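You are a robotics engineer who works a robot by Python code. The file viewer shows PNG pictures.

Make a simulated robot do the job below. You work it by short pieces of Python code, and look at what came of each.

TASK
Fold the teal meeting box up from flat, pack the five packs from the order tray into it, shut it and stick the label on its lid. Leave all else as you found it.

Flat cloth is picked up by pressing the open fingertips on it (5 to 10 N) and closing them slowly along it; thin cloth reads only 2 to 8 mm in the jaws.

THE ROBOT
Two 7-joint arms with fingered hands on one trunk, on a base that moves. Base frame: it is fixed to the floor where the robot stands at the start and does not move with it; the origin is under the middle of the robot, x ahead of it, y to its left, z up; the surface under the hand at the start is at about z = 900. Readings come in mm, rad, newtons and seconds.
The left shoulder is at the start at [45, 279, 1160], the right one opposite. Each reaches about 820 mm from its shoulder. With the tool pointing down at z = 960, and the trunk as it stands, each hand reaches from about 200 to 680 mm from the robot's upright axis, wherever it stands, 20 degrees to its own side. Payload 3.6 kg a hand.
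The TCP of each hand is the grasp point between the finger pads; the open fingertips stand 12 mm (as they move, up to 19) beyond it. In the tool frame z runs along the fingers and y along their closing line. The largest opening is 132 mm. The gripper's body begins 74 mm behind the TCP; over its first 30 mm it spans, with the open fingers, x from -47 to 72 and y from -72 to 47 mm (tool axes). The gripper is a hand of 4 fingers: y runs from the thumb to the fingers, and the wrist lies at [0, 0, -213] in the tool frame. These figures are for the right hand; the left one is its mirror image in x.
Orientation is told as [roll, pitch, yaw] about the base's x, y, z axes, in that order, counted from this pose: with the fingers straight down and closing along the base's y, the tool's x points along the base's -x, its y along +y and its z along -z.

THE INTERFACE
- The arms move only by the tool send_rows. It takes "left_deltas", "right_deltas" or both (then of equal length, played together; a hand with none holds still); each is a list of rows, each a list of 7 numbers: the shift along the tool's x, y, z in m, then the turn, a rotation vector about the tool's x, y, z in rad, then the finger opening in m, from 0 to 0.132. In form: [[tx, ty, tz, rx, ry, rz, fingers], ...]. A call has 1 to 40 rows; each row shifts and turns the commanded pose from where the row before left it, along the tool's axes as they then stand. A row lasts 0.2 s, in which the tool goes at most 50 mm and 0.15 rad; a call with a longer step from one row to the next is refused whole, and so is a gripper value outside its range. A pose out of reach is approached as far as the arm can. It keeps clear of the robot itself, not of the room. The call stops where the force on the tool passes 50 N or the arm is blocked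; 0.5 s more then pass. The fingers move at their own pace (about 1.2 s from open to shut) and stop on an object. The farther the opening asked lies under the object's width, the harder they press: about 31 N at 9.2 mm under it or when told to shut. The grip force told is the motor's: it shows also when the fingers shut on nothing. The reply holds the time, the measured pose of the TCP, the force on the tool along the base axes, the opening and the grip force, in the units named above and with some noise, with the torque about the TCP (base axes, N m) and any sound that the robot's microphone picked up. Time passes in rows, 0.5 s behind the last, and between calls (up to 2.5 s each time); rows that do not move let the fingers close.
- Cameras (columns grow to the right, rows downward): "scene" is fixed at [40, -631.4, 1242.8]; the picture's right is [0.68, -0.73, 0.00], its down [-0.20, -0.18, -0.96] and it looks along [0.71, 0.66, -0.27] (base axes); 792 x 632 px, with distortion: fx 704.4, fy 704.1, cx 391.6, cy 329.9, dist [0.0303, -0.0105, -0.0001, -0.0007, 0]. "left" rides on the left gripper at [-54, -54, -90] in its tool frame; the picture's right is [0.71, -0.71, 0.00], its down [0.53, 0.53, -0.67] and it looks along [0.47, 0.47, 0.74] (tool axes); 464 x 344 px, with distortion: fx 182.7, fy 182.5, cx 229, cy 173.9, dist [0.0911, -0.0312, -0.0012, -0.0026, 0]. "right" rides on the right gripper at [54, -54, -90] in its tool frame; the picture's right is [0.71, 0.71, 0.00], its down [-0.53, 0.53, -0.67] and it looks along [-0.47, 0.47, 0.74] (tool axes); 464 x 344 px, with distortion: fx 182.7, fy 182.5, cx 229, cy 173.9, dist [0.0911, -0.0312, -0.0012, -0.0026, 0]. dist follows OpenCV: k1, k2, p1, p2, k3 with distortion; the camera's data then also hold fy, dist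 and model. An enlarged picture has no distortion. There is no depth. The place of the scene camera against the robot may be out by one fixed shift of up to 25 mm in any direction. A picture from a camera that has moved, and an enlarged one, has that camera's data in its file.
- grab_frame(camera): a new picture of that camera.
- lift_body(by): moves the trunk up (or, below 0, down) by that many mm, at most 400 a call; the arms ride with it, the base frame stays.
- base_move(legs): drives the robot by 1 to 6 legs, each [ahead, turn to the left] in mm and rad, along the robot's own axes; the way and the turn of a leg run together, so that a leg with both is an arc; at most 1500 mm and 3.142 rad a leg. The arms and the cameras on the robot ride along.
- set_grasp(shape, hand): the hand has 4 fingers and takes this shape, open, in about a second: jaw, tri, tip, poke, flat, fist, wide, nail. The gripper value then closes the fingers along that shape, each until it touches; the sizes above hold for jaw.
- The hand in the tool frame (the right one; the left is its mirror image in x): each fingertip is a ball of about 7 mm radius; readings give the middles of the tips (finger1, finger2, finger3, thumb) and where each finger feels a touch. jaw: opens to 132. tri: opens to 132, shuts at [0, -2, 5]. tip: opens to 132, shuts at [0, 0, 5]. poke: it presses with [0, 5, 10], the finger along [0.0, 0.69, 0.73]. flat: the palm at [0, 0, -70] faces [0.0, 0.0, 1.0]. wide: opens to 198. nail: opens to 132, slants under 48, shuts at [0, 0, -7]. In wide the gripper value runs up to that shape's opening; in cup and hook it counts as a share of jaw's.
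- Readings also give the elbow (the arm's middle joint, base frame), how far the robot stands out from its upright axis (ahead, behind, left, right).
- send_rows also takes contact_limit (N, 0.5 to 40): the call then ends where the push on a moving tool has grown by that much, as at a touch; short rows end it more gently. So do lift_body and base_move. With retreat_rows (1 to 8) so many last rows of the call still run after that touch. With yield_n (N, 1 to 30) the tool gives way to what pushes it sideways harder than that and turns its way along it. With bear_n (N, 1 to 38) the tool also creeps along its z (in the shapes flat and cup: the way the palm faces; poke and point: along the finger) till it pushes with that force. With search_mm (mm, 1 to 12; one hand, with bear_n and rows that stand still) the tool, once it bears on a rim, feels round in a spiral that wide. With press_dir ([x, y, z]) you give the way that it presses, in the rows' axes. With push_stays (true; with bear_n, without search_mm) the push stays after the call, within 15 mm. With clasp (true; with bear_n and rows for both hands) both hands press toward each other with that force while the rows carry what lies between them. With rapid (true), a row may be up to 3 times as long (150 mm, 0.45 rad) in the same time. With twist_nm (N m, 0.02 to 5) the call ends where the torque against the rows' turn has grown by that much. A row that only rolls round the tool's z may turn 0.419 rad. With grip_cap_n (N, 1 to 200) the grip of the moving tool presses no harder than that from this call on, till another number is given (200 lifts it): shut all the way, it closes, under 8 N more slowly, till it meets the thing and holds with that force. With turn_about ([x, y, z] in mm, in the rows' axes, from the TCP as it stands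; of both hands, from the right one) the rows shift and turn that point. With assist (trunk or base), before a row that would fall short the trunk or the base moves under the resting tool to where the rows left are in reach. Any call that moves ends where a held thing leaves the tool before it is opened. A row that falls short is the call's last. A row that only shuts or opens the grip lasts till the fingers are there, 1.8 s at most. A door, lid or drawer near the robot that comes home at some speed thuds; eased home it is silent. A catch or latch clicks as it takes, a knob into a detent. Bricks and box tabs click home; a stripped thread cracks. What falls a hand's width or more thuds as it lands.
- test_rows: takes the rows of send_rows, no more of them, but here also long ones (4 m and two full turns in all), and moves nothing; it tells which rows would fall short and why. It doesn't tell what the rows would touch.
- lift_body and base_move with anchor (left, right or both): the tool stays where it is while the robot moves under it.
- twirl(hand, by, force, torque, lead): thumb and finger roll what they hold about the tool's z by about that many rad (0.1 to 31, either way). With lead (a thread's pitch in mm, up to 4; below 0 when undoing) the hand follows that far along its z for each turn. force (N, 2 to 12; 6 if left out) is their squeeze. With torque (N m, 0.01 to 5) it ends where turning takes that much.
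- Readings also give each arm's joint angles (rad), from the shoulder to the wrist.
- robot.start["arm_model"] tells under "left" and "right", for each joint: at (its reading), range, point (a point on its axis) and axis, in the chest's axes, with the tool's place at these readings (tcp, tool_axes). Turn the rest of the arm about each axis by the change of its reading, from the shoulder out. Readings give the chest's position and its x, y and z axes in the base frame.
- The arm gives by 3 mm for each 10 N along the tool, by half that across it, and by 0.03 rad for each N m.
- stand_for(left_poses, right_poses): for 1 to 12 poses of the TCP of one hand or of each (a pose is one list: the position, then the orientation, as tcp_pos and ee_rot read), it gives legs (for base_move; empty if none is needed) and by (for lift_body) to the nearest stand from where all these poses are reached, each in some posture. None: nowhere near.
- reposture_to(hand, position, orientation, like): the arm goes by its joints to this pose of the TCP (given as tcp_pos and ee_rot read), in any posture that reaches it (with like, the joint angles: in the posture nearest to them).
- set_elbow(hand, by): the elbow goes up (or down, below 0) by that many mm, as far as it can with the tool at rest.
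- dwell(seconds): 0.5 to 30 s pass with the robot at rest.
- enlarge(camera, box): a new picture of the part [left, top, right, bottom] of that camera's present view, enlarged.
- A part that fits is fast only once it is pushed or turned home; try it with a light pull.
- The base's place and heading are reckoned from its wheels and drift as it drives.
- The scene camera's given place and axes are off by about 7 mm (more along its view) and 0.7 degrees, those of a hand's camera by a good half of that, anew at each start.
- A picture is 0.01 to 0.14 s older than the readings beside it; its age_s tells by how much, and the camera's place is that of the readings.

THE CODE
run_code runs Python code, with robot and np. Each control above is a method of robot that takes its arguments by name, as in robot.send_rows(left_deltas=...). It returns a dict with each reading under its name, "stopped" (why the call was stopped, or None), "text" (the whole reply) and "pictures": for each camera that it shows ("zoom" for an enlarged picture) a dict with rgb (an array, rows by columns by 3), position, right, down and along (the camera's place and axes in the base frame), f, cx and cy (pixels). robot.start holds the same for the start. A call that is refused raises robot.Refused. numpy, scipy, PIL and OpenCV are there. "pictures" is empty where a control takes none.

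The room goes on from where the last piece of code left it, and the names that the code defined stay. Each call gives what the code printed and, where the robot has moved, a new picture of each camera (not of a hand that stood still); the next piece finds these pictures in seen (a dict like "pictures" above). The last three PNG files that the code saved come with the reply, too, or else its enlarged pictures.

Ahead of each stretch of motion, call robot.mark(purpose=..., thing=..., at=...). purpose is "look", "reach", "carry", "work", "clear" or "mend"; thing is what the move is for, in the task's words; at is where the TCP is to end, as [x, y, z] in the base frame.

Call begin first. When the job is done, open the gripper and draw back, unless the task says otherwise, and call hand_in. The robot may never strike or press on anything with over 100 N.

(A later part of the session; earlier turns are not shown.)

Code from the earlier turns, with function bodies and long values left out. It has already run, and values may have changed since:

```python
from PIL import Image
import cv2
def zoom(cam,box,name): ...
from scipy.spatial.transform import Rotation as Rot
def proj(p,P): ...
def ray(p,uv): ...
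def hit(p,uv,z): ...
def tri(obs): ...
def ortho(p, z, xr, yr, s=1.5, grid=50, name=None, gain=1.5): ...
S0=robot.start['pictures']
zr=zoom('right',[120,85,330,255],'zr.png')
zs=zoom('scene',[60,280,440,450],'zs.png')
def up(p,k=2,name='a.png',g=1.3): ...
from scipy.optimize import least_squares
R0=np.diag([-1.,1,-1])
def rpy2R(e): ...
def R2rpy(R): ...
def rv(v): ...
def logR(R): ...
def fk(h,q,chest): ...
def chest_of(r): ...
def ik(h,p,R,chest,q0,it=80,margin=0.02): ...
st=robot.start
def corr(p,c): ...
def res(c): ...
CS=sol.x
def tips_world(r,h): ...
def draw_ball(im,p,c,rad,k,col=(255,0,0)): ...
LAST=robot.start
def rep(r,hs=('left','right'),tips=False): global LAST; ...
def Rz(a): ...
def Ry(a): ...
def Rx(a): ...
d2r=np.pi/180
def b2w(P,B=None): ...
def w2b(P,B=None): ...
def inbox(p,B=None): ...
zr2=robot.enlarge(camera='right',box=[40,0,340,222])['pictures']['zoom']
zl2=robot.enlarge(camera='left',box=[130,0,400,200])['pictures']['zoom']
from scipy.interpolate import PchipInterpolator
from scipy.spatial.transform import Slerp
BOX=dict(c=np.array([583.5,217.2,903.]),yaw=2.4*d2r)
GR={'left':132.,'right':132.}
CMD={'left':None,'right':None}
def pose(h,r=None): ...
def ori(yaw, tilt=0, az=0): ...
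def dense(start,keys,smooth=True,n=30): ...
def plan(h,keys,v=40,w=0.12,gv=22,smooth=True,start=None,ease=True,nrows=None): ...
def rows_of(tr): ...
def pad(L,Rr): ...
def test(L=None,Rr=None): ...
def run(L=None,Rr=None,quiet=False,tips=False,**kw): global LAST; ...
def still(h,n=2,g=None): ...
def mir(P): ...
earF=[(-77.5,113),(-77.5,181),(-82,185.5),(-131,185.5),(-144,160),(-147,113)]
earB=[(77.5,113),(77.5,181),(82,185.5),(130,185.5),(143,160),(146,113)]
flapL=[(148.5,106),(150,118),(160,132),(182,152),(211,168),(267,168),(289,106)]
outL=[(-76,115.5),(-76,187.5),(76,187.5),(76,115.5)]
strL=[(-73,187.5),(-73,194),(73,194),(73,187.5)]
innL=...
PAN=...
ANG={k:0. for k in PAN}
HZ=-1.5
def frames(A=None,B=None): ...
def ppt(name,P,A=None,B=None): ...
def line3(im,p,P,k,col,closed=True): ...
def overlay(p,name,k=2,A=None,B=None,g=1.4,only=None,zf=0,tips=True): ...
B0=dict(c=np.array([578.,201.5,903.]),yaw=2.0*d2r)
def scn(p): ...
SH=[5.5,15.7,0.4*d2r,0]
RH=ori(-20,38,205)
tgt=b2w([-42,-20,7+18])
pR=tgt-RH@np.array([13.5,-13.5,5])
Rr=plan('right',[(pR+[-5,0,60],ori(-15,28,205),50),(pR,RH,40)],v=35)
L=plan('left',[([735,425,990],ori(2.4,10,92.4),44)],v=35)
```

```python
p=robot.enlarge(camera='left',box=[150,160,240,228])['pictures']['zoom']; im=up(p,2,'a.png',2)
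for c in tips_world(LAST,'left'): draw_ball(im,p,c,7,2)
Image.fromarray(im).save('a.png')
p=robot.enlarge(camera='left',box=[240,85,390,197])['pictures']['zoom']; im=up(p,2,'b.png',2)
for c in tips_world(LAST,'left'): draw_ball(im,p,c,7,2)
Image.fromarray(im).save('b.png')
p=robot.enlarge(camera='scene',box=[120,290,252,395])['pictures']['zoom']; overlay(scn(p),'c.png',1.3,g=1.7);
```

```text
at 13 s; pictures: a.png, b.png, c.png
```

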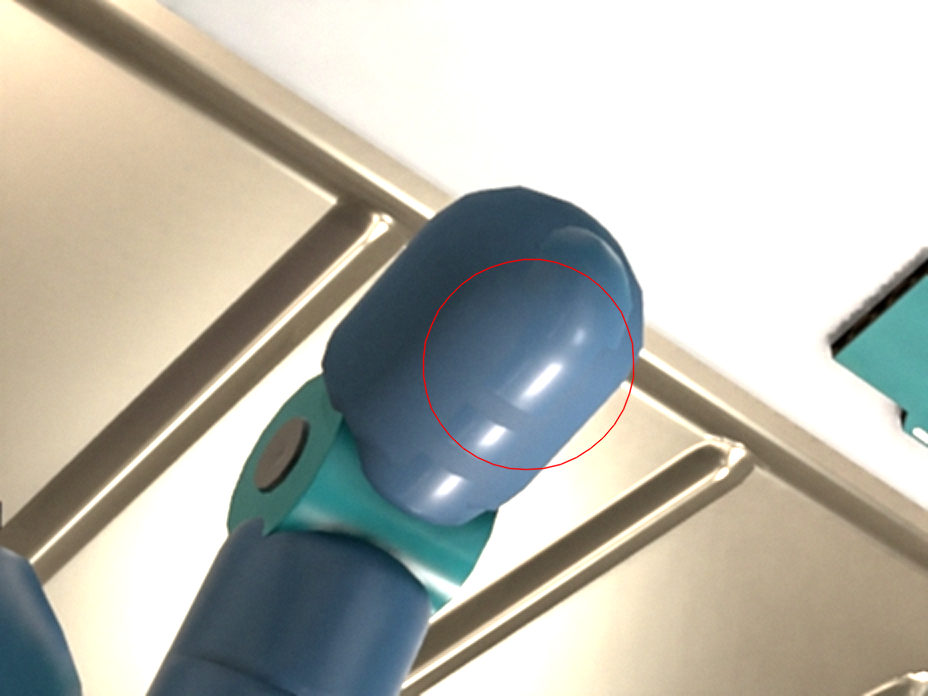

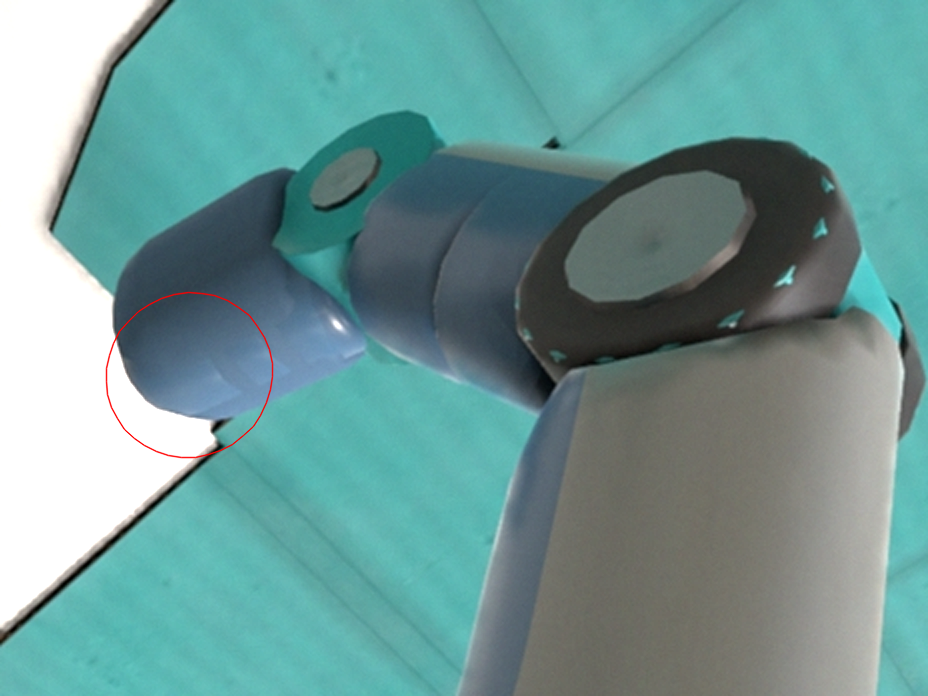

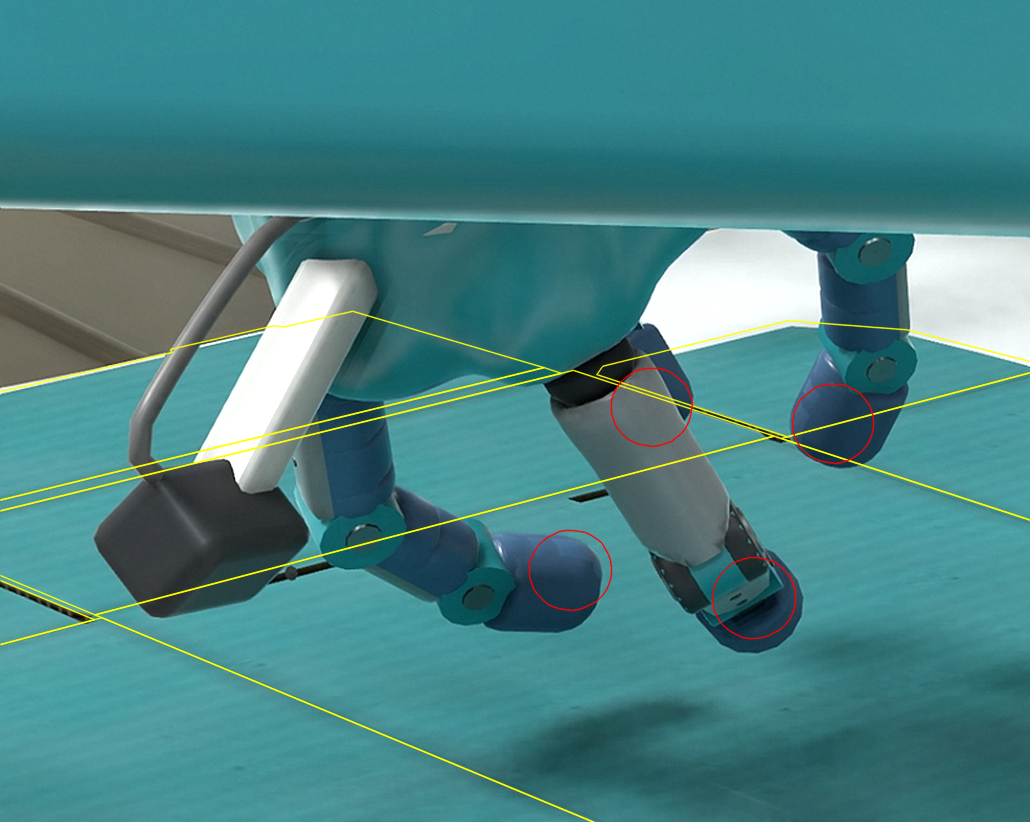

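```python
robot.mark(purpose='reach',thing='teal meeting box',at=[553,200,928])
p,R=CMD['right']
r=run(None,plan('right',[(p+[0,0,-26],R)],v=4,ease=False),contact_limit=3,tips=True)
print(tips_world(r,'right')); print(r['text'])
```

```text
t 14.6 stopped: stopped in row 7 (right hand): the force on the tool changed by as much as was asked; the commanded pose now lies on the row's line, as far along as the tool got
  right [553.5 199.8 927.6] [ 28.9 -25.6 -26.2] F [-0.5  0.7  0.9] T [-0.03, 0.03, -0.02] w 38.9 g 0.0 q [1.29, 0.6, -1.29, 2.18, 0.7, -1.46, 0.61]
    tips [[27.5, 0.0, 5.1], [0.3, 26.4, 5.8], [-26.1, 0.0, 4.7], [0.1, -26.7, 4.8]]
   | right_touch: [-, -, -, [3.9, -28.1, 13.4]]
   | right joints allow a turn about the tool's z of: [3.491, -4.538]
   | stopped in row 7 (right hand): the force on the tool changed by as much as was asked; the commanded pose now lies on the row's line, as far along as the tool got
   err right [ 0.3 -0.7  9.9] [0.1 0.2 0.6]
[[534.1 212.1 911.7]
 [561.7 224.6 934.4]
 [577.2 190.7 935.2]
 [550.8 177.7 912.1]]
time_s: 14.6
left_tcp_pos: [732.3, 424.4, 991.2]
left_ee_rot: [-0.17, 0.001, 0.044]
left_contact_force: [0.0, -0.1, -0.2]
left_wrist_torque: [-0.01, 0.03, -0.02]
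left_grip_width: 41.9
left_grasp_force: 0.0
left_shape: nail
left_fingertips: [[-95.5, 0.1, -10.1], [-0.4, 27.4, -6.9], [96.5, -0.5, -8.9], [-0.6, -29.0, -6.8]]
left_joint angles: [1.435, 0.7, -1.016, 1.045, -1.574, 1.635, -0.899]
left_elbow: [475.7, 600.7, 1159.8]
right_tcp_pos: [553.5, 199.8, 927.6]
right_ee_rot: [0.505, -0.447, -0.457]
right_contact_force: [-0.5, 0.7, 0.9]
right_wrist_torque: [-0.03, 0.03, -0.02]
right_grip_width: 38.9
right_grasp_force: 0.0
right_shape: jaw
right_fingertips: [[27.5, 0.0, 5.1], [0.3, 26.4, 5.8], [-26.1, 0.0, 4.7], [0.1, -26.7, 4.8]]
right_touch: [-, -, -, [3.9, -28.1, 13.4]]
right_joint angles: [1.29, 0.602, -1.292, 2.183, 0.702, -1.463, 0.607]
right_elbow: [475.9, -140.2, 1097.1]
right joints allow a turn about the tool's z of: [3.491, -4.538]
trunk travel left (down, up): [-422.0, 254.0]
robot x, y, heading: [133.5, 222.0, -0.006]
stands out: [702.0, 259.0, 452.0, 422.0]
chest position: [143.7, 222.8, 1145.0]
chest axes: [[0.9995, -0.0032, -0.0305], [0.0032, 1.0, 0.0], [0.0305, -0.0001, 0.9995]]
stopped in row 7 (right hand): the force on the tool changed by as much as was asked; the commanded pose now lies on the row's line, as far along as the tool got
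at 15 s; pictures: scene, right, left
```

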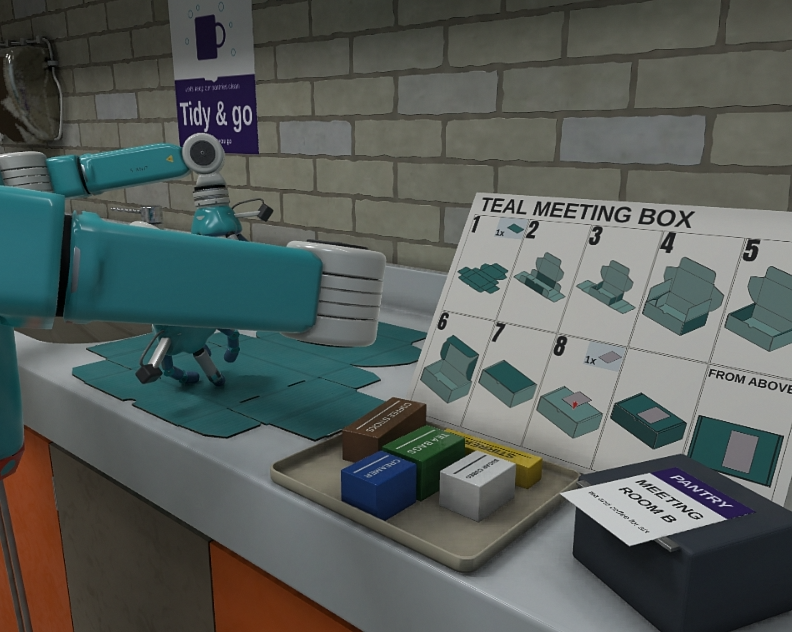

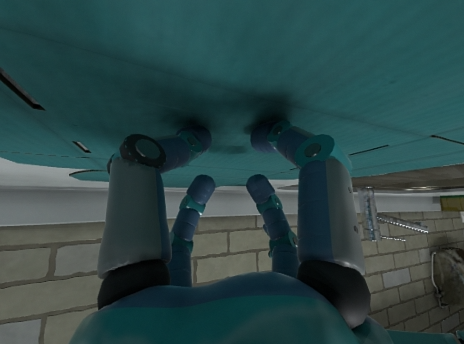

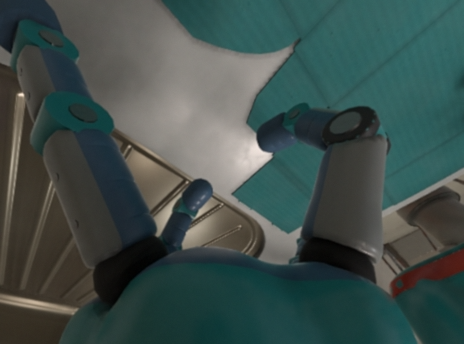

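```python
def down_in_tool(h): return [float(x) for x in pose(h)[1].T@np.array([0,0,-1.])]
robot.mark(purpose='work',thing='teal meeting box',at=[498,225,926])
p,R=pose('right')
tr=still('right',4)+plan('right',[(p+[-55,25,0],R)],v=9)[1:]; tr+= [tr[-1]]*2
r=run(None,tr,bear_n=10,press_dir=down_in_tool('right'),push_stays=True,tips=True)
```

```text
t 17.6 stopped: None
  right [500.7 226.4 925.9] [ 29.  -26.2 -26.3] F [ 4.3 -1.6  9.4] T [-0.16, -0.01, 0.09] w 39.1 g 0.1 q [1.29, 0.46, -1.32, 2.27, 0.65, -1.64, 0.74]
    tips [[26.6, -0.2, 6.3], [0.3, 26.4, 5.8], [-26.1, 0.0, 4.7], [-0.1, -27.4, 4.7]]
   | right_touch: [[27.0, -4.3, 12.5], -, -, [4.0, -28.7, 13.2]]
   | right joints allow a turn about the tool's z of: [2.967, -3.84]
   err right [ 2.2  1.6 -1.7] [-0.2 -0.5 -0.1]
at 18 s; pictures: scene, right
```

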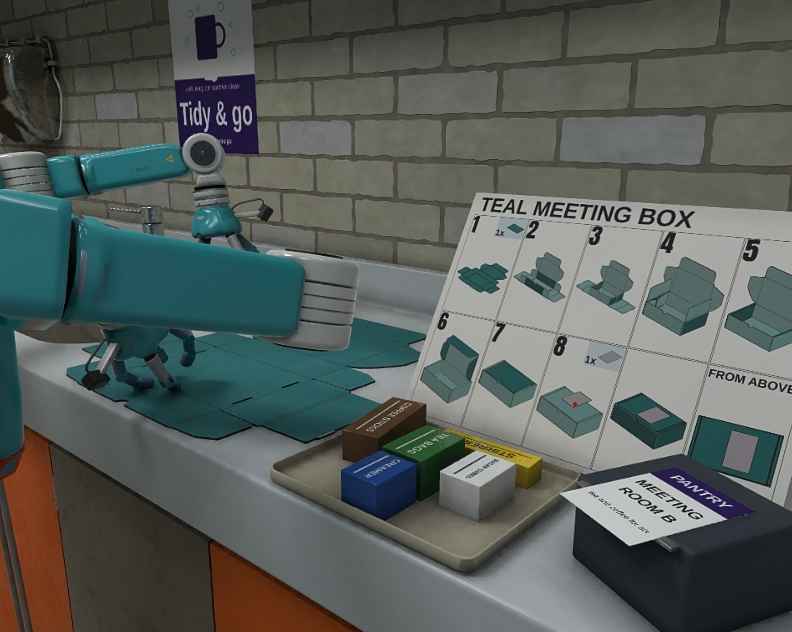

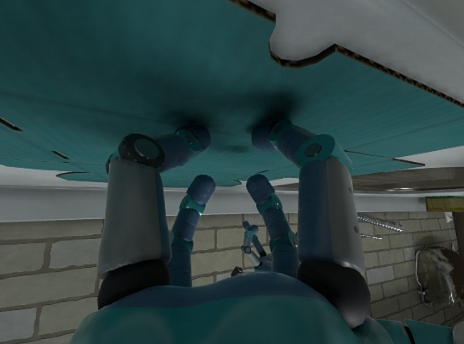

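```python
zl=robot.enlarge(camera='left',box=[140,0,440,225])['pictures']['zoom']
zs2=robot.enlarge(camera='scene',box=[60,280,440,450])['pictures']['zoom']
ortho(inbox(zl),0,(-100,350),(-50,330),2,name='a.png',grid=25)
ortho(inbox(scn(zs2)),0,(-200,380),(-290,290),1.7,name='b.png',grid=25)
p=robot.enlarge(camera='right',box=[220,190,320,265])['pictures']['zoom']; up(p,2,'c.png',2);
print(w2b(tips_world(LAST,'right')))
```

```text
[[-99.7  25.5   6.1]
 [-73.1  37.1  29.7]
 [-59.1   2.5  30.7]
 [-85.9 -10.1   7.3]]
at 18 s; pictures: a.png, b.png, c.png
```

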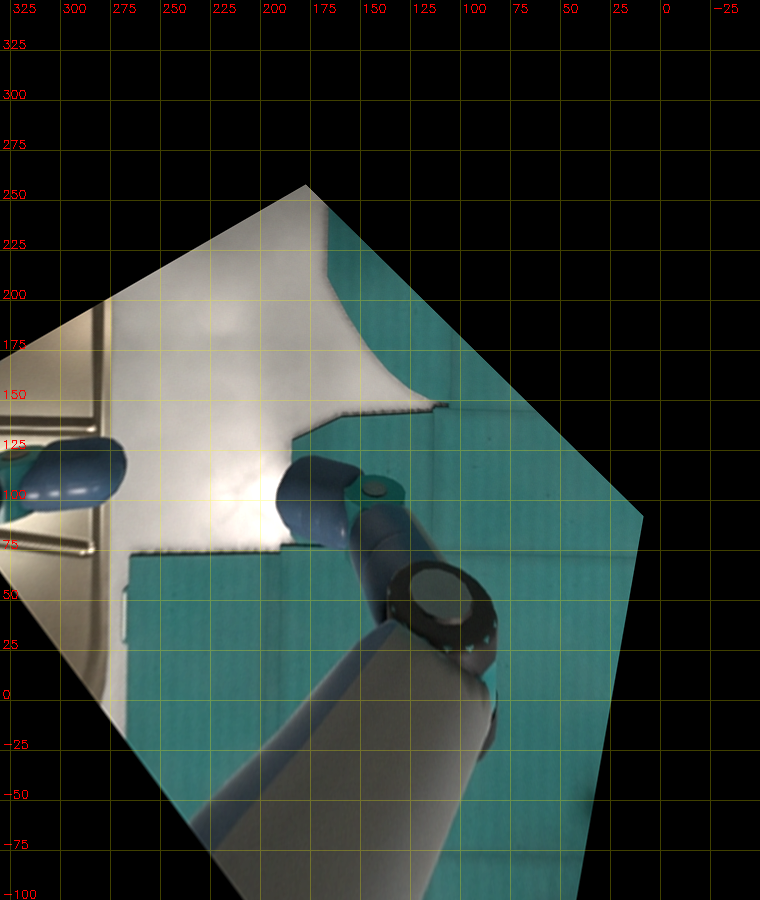

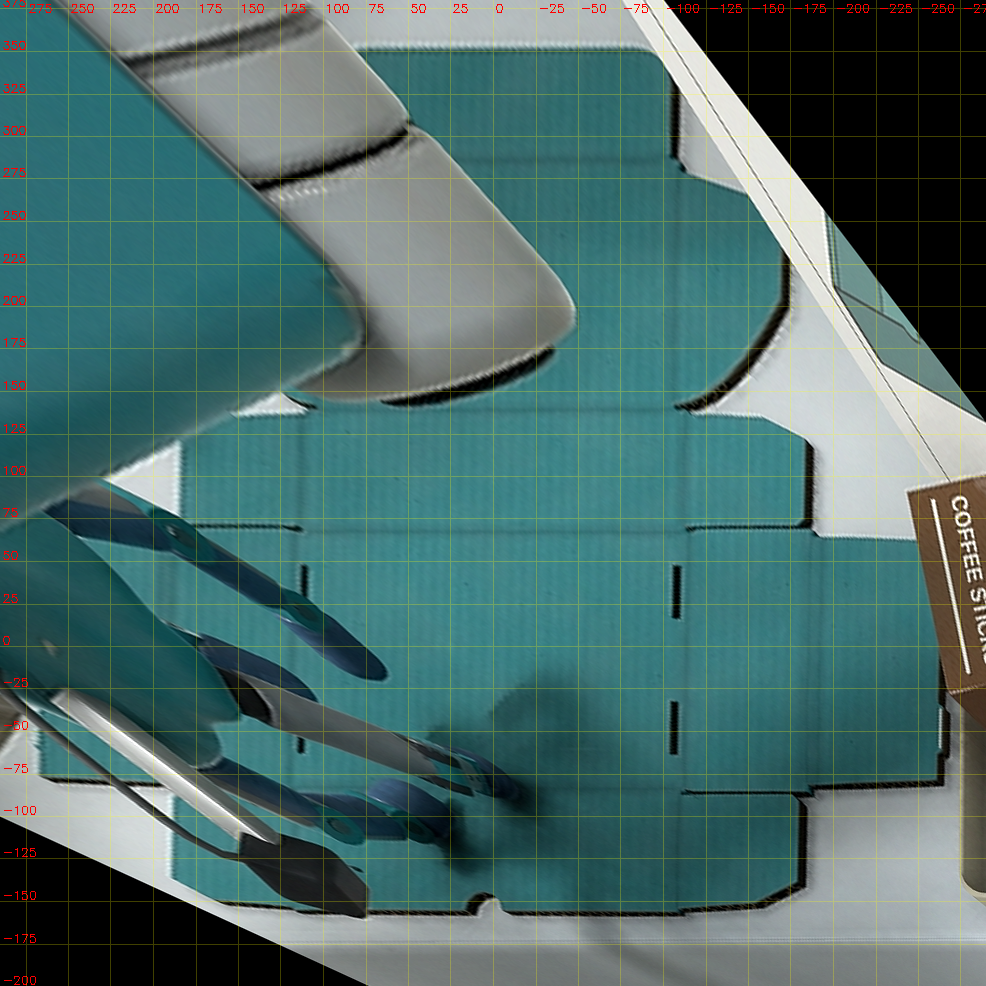

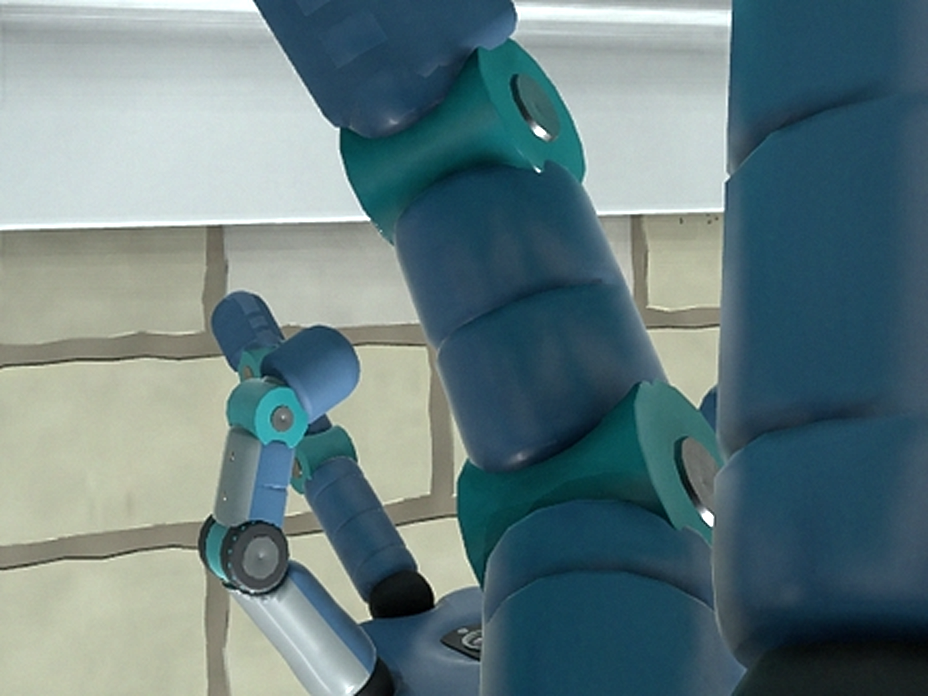

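```python
from scipy.ndimage import map_coordinates
zr3=robot.enlarge(camera='right',box=[0,0,464,200])['pictures']['zoom']
def half_outline():
    return [[(-149,10),(-149,113)],[(-147,113),(-144,160),(-131,185.5),(-82,185.5)],[(-73,194),(-70,264),(-53,264)],[(-26,264),(26,264)],[(53,264),(70,264),(73,194)],[(82,185.5),(130,185.5),(143,160),(146,113)],[(160,132),(182,152),(211,168),(267,168),(289,106)],[(294,101),(342,101)],[(358,85),(358,0)]]
SEG=[]
for pl in half_outline():
    for a,b in zip(pl[:-1],pl[1:]):
        for sg in (1,-1):
            a_=np.array([a[0],a[1]*sg]);b_=np.array([b[0],b[1]*sg]); L_=np.linalg.norm(b_-a_); t_=(b_-a_)/L_; n_=np.array([-t_[1],t_[0]])*sg
            for s in np.arange(3,L_-2,5): SEG.append((a_+t_*s,n_,len(SEG)))
SP=np.array([np.r_[s[0],0] for s in SEG]); SN=np.array([np.r_[s[1],0] for s in SEG])
def tealness(rgb):
    f=rgb.astype(float); return cv2.GaussianBlur((0.5*(f[...,1]+f[...,2])-f[...,0])/(f.sum(-1)/3+25),(0,0),0.7)
def camc(p,c):
    # c: shift (mm) and turn (rad) in the camera's own axes
    M=np.stack([p['right'],p['down'],p['along']],1); M2=M@rv(c[3:6]); q=dict(p); q['position']=p['position']+M@c[:3]
    q['right'],q['down'],q['along']=M2.T; return q
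def find_edges(p,B,rng=8):
    T=tealness(p['rgb']); g=p['rgb'].astype(float); H,W=T.shape; out=[]
    s=np.linspace(-rng,rng,81)
    for i in range(len(SP)):
        P=b2w(SP[i]+SN[i]*s[:,None],B)
        if ((P-p['position'])@p['along']).min()<20: continue
        uv=proj(p,P)
        if uv.min()<2 or uv[:,0].max()>W-3 or uv[:,1].max()>H-3: continue
        if np.linalg.norm(uv[0]-uv[-1])<5: continue
        t=map_coordinates(T,[uv[:,1],uv[:,0]],order=1)
        a=t[:6].mean(); b=t[-6:].mean()
        br=map_coordinates(g.mean(-1),[uv[:,1],uv[:,0]],order=1); gb=map_coordinates(g[...,1]-g[...,2],[uv[:,1],uv[:,0]],order=1)
        if a<0.25 or b>0.12 or br[-6:].mean()<1.15*br[:6].mean() or gb[:6].mean()<-10: continue
        j=np.argmax(t<0.5*(a+b))
        if j<4 or (t[j+12:]>0.5*(a+b)).any(): continue
        f=(t[j-1]-0.5*(a+b))/(t[j-1]-t[j]); out.append((i,uv[j-1]+(uv[j]-uv[j-1])*f))
    return out
def mkB(x): return dict(c=np.array([x[0],x[1],903.]),yaw=x[2])
views=[(zr,'right',0),(S0['left'],'left',0),(zr2,'right',1),(zl2,'left',1),(zs,'scene',1),(zl,'left',2),(zs2,'scene',2),(zr3,'right',2)]
x0=np.r_[np.zeros(18),578,201.5,2*d2r,583.5,217.2,2.4*d2r,575.5,219,2.4*d2r,1,1]
def camv(v,x):
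    p,c,b=v; return camc(scn(p) if c=='scene' else p,x[{'left':0,'right':6,'scene':12}[c]:][:6])
def resid(x,E,det=False):
    out=[]
    for v,e in zip(views,E):
        if not e: out.append(np.zeros(0)); continue
        p=camv(v,x); B=mkB(x[18+3*v[2]:]); idx=[k[0] for k in e]; uv=np.array([k[1] for k in e]); sc=np.array([x[27],x[28],1])
        P=b2w(SP[idx]*sc,B); Tn=np.cross(SN[idx],[0,0,1]); a=proj(p,P); b=proj(p,b2w(SP[idx]*sc+Tn,B)); t=b-a; t/=np.linalg.norm(t,axis=1)[:,None]
        n=np.stack([-t[:,1],t[:,0]],1); pxmm=np.abs(((proj(p,b2w(SP[idx]*sc+SN[idx],B))-a)*n).sum(1))
        out.append(((uv-a)*n).sum(1)/np.sqrt(0.5**2+(0.8*pxmm)**2))
    if det: return out
    pri=np.r_[x[0:3]/3,x[3:6]/0.006,x[6:9]/3,x[9:12]/0.006,x[12:15]/15,x[15:18]/0.012,(x[27:29]-1)/0.02]*3
    return np.r_[np.concatenate(out),pri]
x=x0.copy()
for it,rg in enumerate((11,8,6)):
    E=[find_edges(camv(v,x),mkB(x[18+3*v[2]:]),rg) for v in views]
    x=least_squares(resid,x,args=(E,),loss='soft_l1',x_scale=np.r_[np.tile([1,1,1,.003,.003,.003],3),np.tile([1,1,.003],3),.003,.003]).x
    print([(len(o),round(float(np.median(np.abs(o))),2) if len(o) else None) for o in resid(x,E,True)])
for k in range(3): print(x[6*k:6*k+3],np.round(np.degrees(x[6*k+3:6*k+6]),2))
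for k in range(3): print(x[18+3*k:20+3*k],np.degrees(x[20+3*k]))
print(round(x[27],4),round(x[28],4))
```

```text
[(200, 0.34), (39, 0.46), (144, 0.47), (39, 0.55), (300, 0.69), (41, 0.44), (198, 0.51), (63, 0.52)]
[(201, 0.27), (40, 0.55), (137, 0.21), (41, 0.5), (216, 0.44), (60, 0.47), (140, 0.42), (57, 0.33)]
[(152, 0.19), (41, 0.62), (122, 0.17), (34, 0.24), (176, 0.27), (71, 0.31), (92, 0.35), (37, 0.23)]
[-1.1  5.9 -1.4] [-0.   0.1 -0.3]
[-0.5 -1.2 -5.3] [-0.6  0.1  0.5]
[  2.9   7.2 -15.2] [ 0.4 -0.   0.1]
[582.2 206.2] 1.5557057021583531
[583.1 217.3] 2.3398347769053873
[575.3 220.6] 1.466087241531633
1.0108 1.0126
at 18 s; pictures: 041_zoom.png
```

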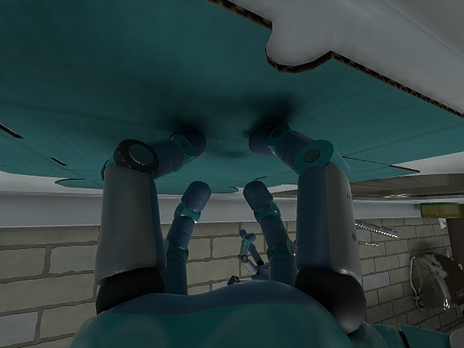

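```python
XC=x.copy()
def cam(name,p):
    return camc(scn(p) if name=='scene' else p,XC[{'left':0,'right':6,'scene':12}[name]:][:6])
for h,n in (('left','a.png'),('right','b.png')):
    im=up(S0[h],2,n)
    for c in tips_world(st,h): draw_ball(im,cam(h,S0[h]),c,7,2)
    Image.fromarray(im).save(n)
BOX=mkB(XC[24:27])
p=robot.enlarge(camera='scene',box=[70,320,202,425])['pictures']['zoom']; overlay(cam('scene',p),'c.png',1.3,g=1.7);
```

```text
at 18 s; pictures: a.png, b.png, c.png
```

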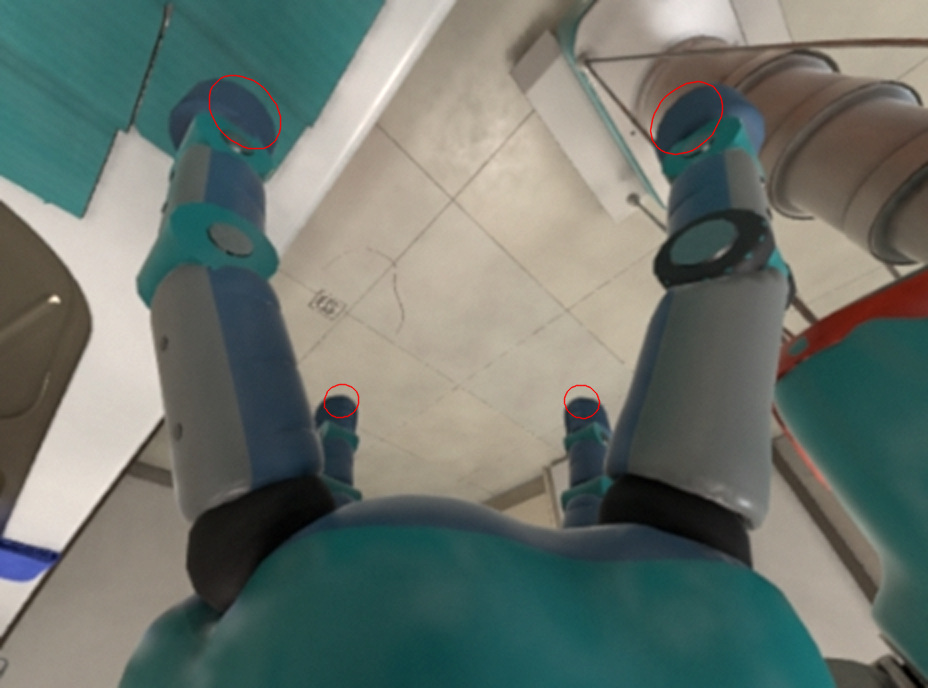

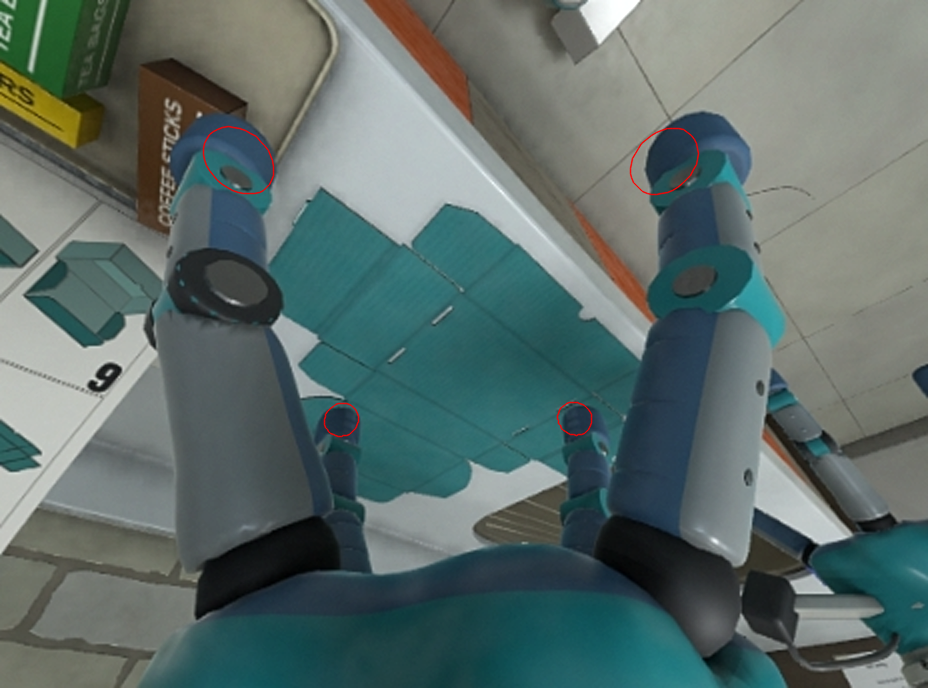

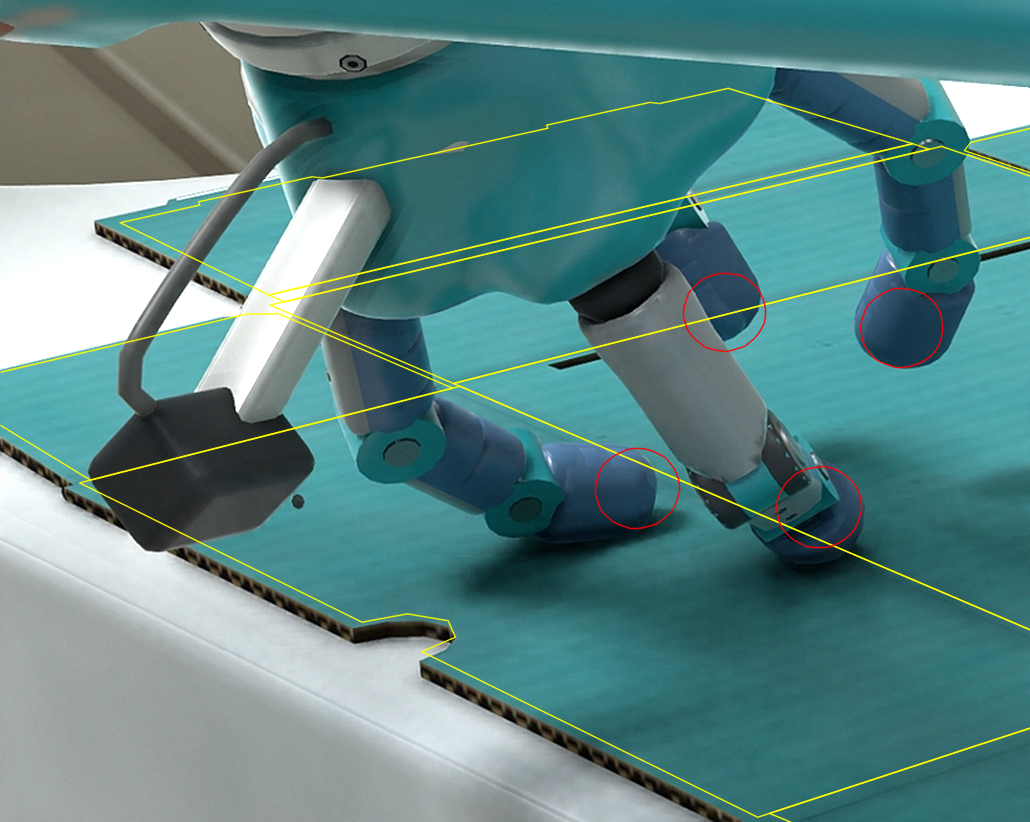

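```python
SC=1.0115
for k,(par,hp,ax,poly) in list(PAN.items()): PAN[k]=(par,(hp[0]*SC,hp[1]*SC),ax,[(u*SC,v*SC) for u,v in poly])
SP=SP*SC
robot.mark(purpose='mend',thing='teal meeting box',at=[543,212,927])
p,R=pose('right'); tgt=b2w([-45,-12,0]); mid=tips_world(LAST,'right')[[0,3]].mean(0); sh=tgt-mid; sh[2]=0
Rr=plan('right',[(p+[0,0,7],R),(p+sh*0.5+[0,0,10],R),(p+sh+[0,0,4],R)],v=14)
by=np.degrees(BOX['yaw'])
RL=ori(25+by,10,115+by); F2=np.array([0,28.5,-7.])
tip=b2w([191,178.5,6+14]); pL=tip-RL@F2; print(pL)
L=plan('left',[(pL,RL,44)],v=20)
test(L,Rr); r=run(L,Rr)
robot.mark(purpose='work',thing='teal meeting box',at=list(p+sh))
r=run(None,still('right',5),bear_n=14,press_dir=down_in_tool('right'),push_stays=True,tips=True)
```

```text
[774.7 377.7 921.1]
every row is in reach
left fingertips at the last pose, as now bent (base frame): [[858.0, 422.0, 932.0], [760.0, 404.0, 924.0], [686.0, 336.0, 931.0], [785.0, 353.0, 934.0]]
right fingertips at the last pose, as now bent (base frame): [[520.0, 225.0, 910.0], [547.0, 237.0, 934.0], [562.0, 204.0, 934.0], [536.0, 190.0, 911.0]]
t 19.3 stopped: None
  left [772.9 376.4 921.8] [-9.6 -0.1 26.4] F [ 0.3 -0.4  0. ] T [-0.05, 0.03, -0.03] w 41.9 g 0.1 q [1.43, 0.46, -1.08, 0.75, -1.68, 1.46, -0.57]
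  right [538.7 212.  926.1] [ 28.7 -25.7 -26.6] F [-0.2 -0.2  1.4] T [-0.03, 0.0, 0.01] w 39.1 g 0.2 q [1.28, 0.55, -1.29, 2.2, 0.68, -1.53, 0.64]
   | right_touch: [-, -, -, [4.5, -26.2, 12.2]]
   | left joints allow a turn about the tool's z of: [2.443, -3.491]
   | right joints allow a turn about the tool's z of: [3.142, -4.363]
   err left [-1.8 -1.3  0.7] [ 0.4  0.1 -0.1]
   err right [-2.2 -0.9 -3.8] [-0.   0.5 -0.4]
t 20.8 stopped: None
  right [538.4 210.3 924.5] [ 28.8 -26.1 -26.6] F [-0.8 -4.4 13.7] T [-0.24, 0.1, 0.02] w 37.9 g 0.1 q [1.28, 0.54, -1.29, 2.2, 0.67, -1.53, 0.64]
    tips [[25.0, -0.4, 4.9], [0.3, 26.4, 5.8], [-26.1, 0.0, 4.7], [0.0, -23.4, 5.3]]
   | right_touch: [[24.9, -3.9, 12.2], -, -, [4.0, -26.2, 11.5]]
   | right joints allow a turn about the tool's z of: [3.142, -4.189]
   err right [-2.5 -2.6 -5.4] [-0.1  0.2 -0.4]
at 21 s; pictures: scene, right, left
```

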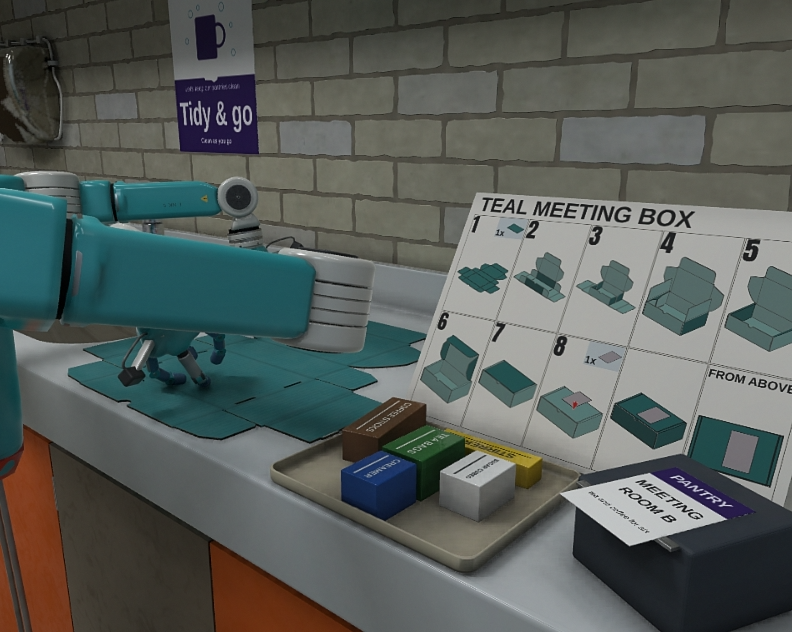

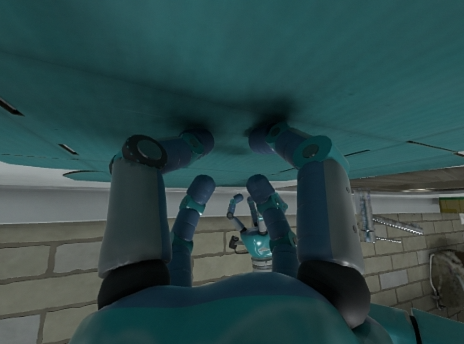

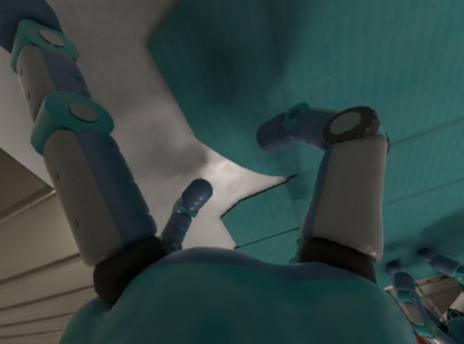

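```python
def est_cmd(h,r=None):
    r=r or LAST; p,R=pose(h,r); F=np.array(r[h+'_contact_force']); T=np.array(r[h+'_wrist_torque'])
    if np.linalg.norm(F)<1.5: return p,R
    z=R[:,2]; return p-0.15*F-0.15*(F@z)*z, rv(-0.03*T)@R
_run=run
def run(L=None,Rr=None,**kw):
    r=_run(L,Rr,**kw)
    for h in('left','right'): CMD[h]=est_cmd(h,r)
    return r
def touches(h,r=None):
    r=r or LAST; p,R=pose(h,r); out=[]
    for t in r.get(h+'_touch',[None]*4):
        try: out.append(p+R@np.array(t,float).reshape(3))
        except Exception: out.append(None)
    return out
for h in('left','right'): CMD[h]=est_cmd(h)
robot.mark(purpose='reach',thing='lid flap of the teal meeting box',at=[773,376,906])
p,R=CMD['left']
r=run(plan('left',[(p+[0,0,-20],R)],v=3,ease=False),contact_limit=2.5,tips=True)
print(r.get('left_touch'),touches('left'),w2b(tips_world(r,'left')))
p1=robot.enlarge(camera='left',box=[150,130,270,220])['pictures']['zoom']; overlay(cam('left',p1),'a.png',2,g=1.6)
p2=robot.enlarge(camera='right',box=[212,165,292,225])['pictures']['zoom']; Image.fromarray(up(p2,2,'b.png',1.8)[::-1,::-1]).save('b.png')
```

```text
t 22.9 stopped: stopped in row 7 (left hand): the force on the tool changed by as much as was asked; the commanded pose now lies on the row's line, as far along as the tool got
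  left [771.1 378.3 902.9] [-9.6 -0.2 26.4] F [-0.9 -0.1  1.6] T [0.03, 0.06, 0.0] w 42.5 g 0.0 q [1.41, 0.45, -1.09, 0.74, -1.69, 1.43, -0.58]
    tips [[-95.5, 0.1, -10.1], [-0.4, 27.4, -6.9], [96.5, -0.5, -8.9], [-0.6, -29.0, -6.8]]
   | left_touch: [-, [0.4, 29.4, -0.7], -, -]
   | right_touch: [[26.3, -4.4, 13.2], -, -, [4.6, -26.7, 12.1]]
   | left joints allow a turn about the tool's z of: [2.443, -3.491]
   | stopped in row 7 (left hand): the force on the tool changed by as much as was asked; the commanded pose now lies on the row's line, as far along as the tool got
   err left [-1.3  2.   0.1] [0.1 0.  0. ]
[None, [0.4, 29.4, -0.7], None, None] [None, array([757.8, 404.2, 898.7]), None, None] [[285.7 194.4  10.1]
 [188.3 178.3   2.2]
 [111.8 112.9   8.5]
 [211.9 127.9  11.4]]
at 23 s; pictures: scene, left, a.png, b.png
```

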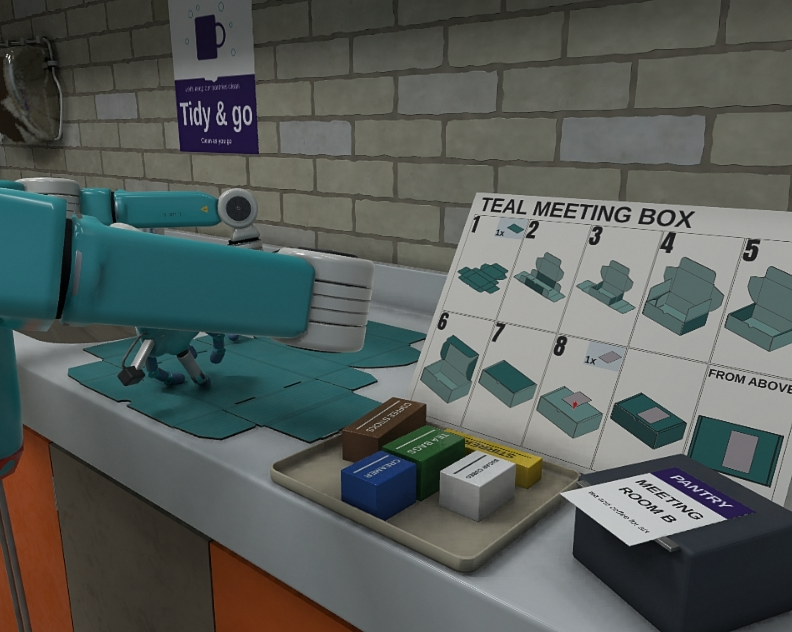

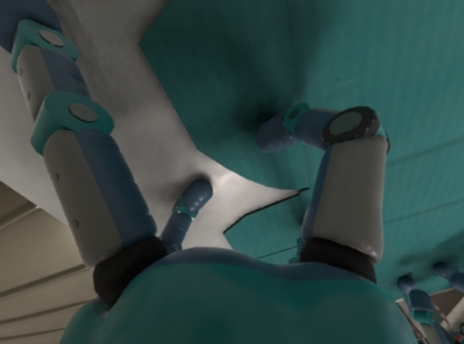

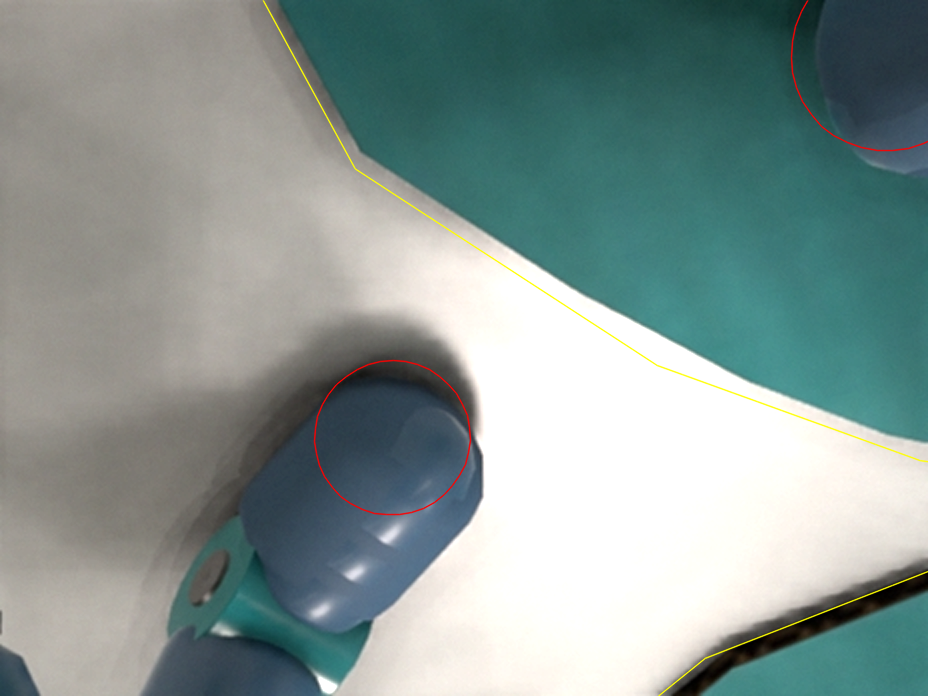

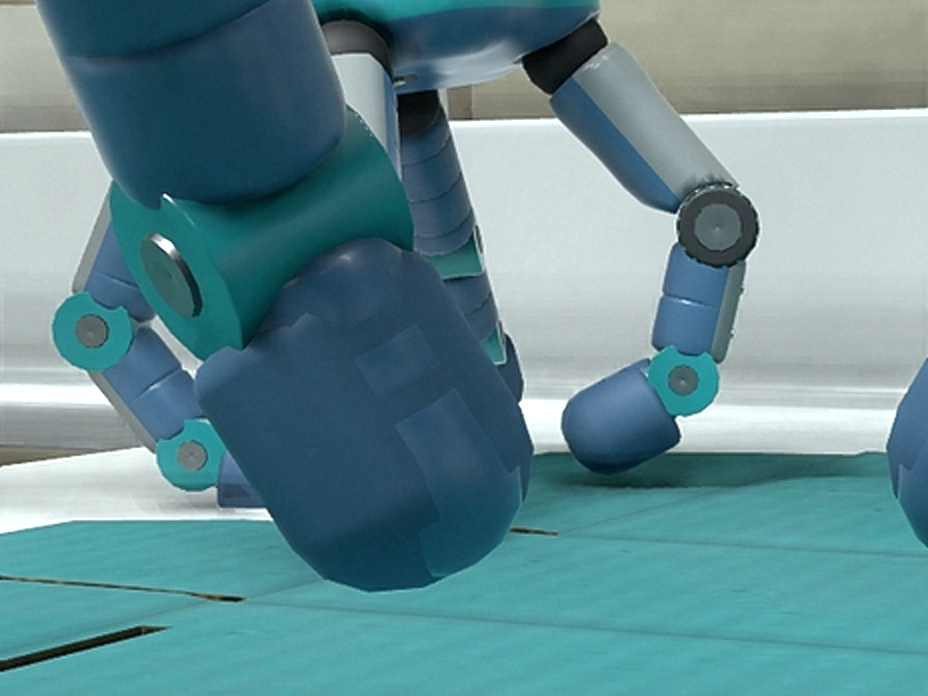

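```python
robot.mark(purpose='work',thing='lid flap of the teal meeting box',at=[781,358,903])
dsc=Rz((115+by)*d2r)@np.array([-1.,0,0]); print(dsc)
p,R=CMD['left']
tr=still('left',2)+plan('left',[(p+dsc*20,R)],v=2.5,ease=False)[1:]
r=run(tr,bear_n=3,press_dir=down_in_tool('left'),contact_limit=6,tips=True)
print(r.get('left_touch'),touches('left'),w2b(tips_world(r,'left')))
p1=robot.enlarge(camera='left',box=[150,130,270,220])['pictures']['zoom']; overlay(cam('left',p1),'a.png',2,g=1.6)
p2=robot.enlarge(camera='right',box=[212,165,292,225])['pictures']['zoom']; Image.fromarray(up(p2,2,'b.png',1.8)[::-1,::-1]).save('b.png')
```

```text
[ 0.4 -0.9  0. ]
t 25.4 stopped: None
  left [780.1 361.1 905.5] [-9.5 -0.4 26.5] F [-1.8  1.5  2.4] T [0.09, 0.06, 0.03] w 42.1 g 0.0 q [1.45, 0.36, -1.1, 0.57, -1.68, 1.42, -0.64]
    tips [[-95.5, 0.1, -10.1], [0.1, 30.0, -6.2], [96.5, -0.5, -8.9], [-0.6, -29.0, -6.8]]
   | left_touch: [-, [0.0, 28.2, -1.5], -, -]
   | right_touch: [[24.7, -4.0, 13.2], -, -, [3.9, -27.8, 11.6]]
   | left joints allow a turn about the tool's z of: [2.269, -3.665]
   err left [-0.1  0.7  3.1] [ 0.3 -0.1  0.2]
[None, [0.0, 28.2, -1.5], None, None] [None, array([767.6, 386.2, 902.3]), None, None] [[294.1 177.2  13.1]
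 [195.3 162.9   3.7]
 [120.5  95.2  10.7]
 [220.5 110.5  14. ]]
at 25 s; pictures: scene, left, a.png, b.png
```

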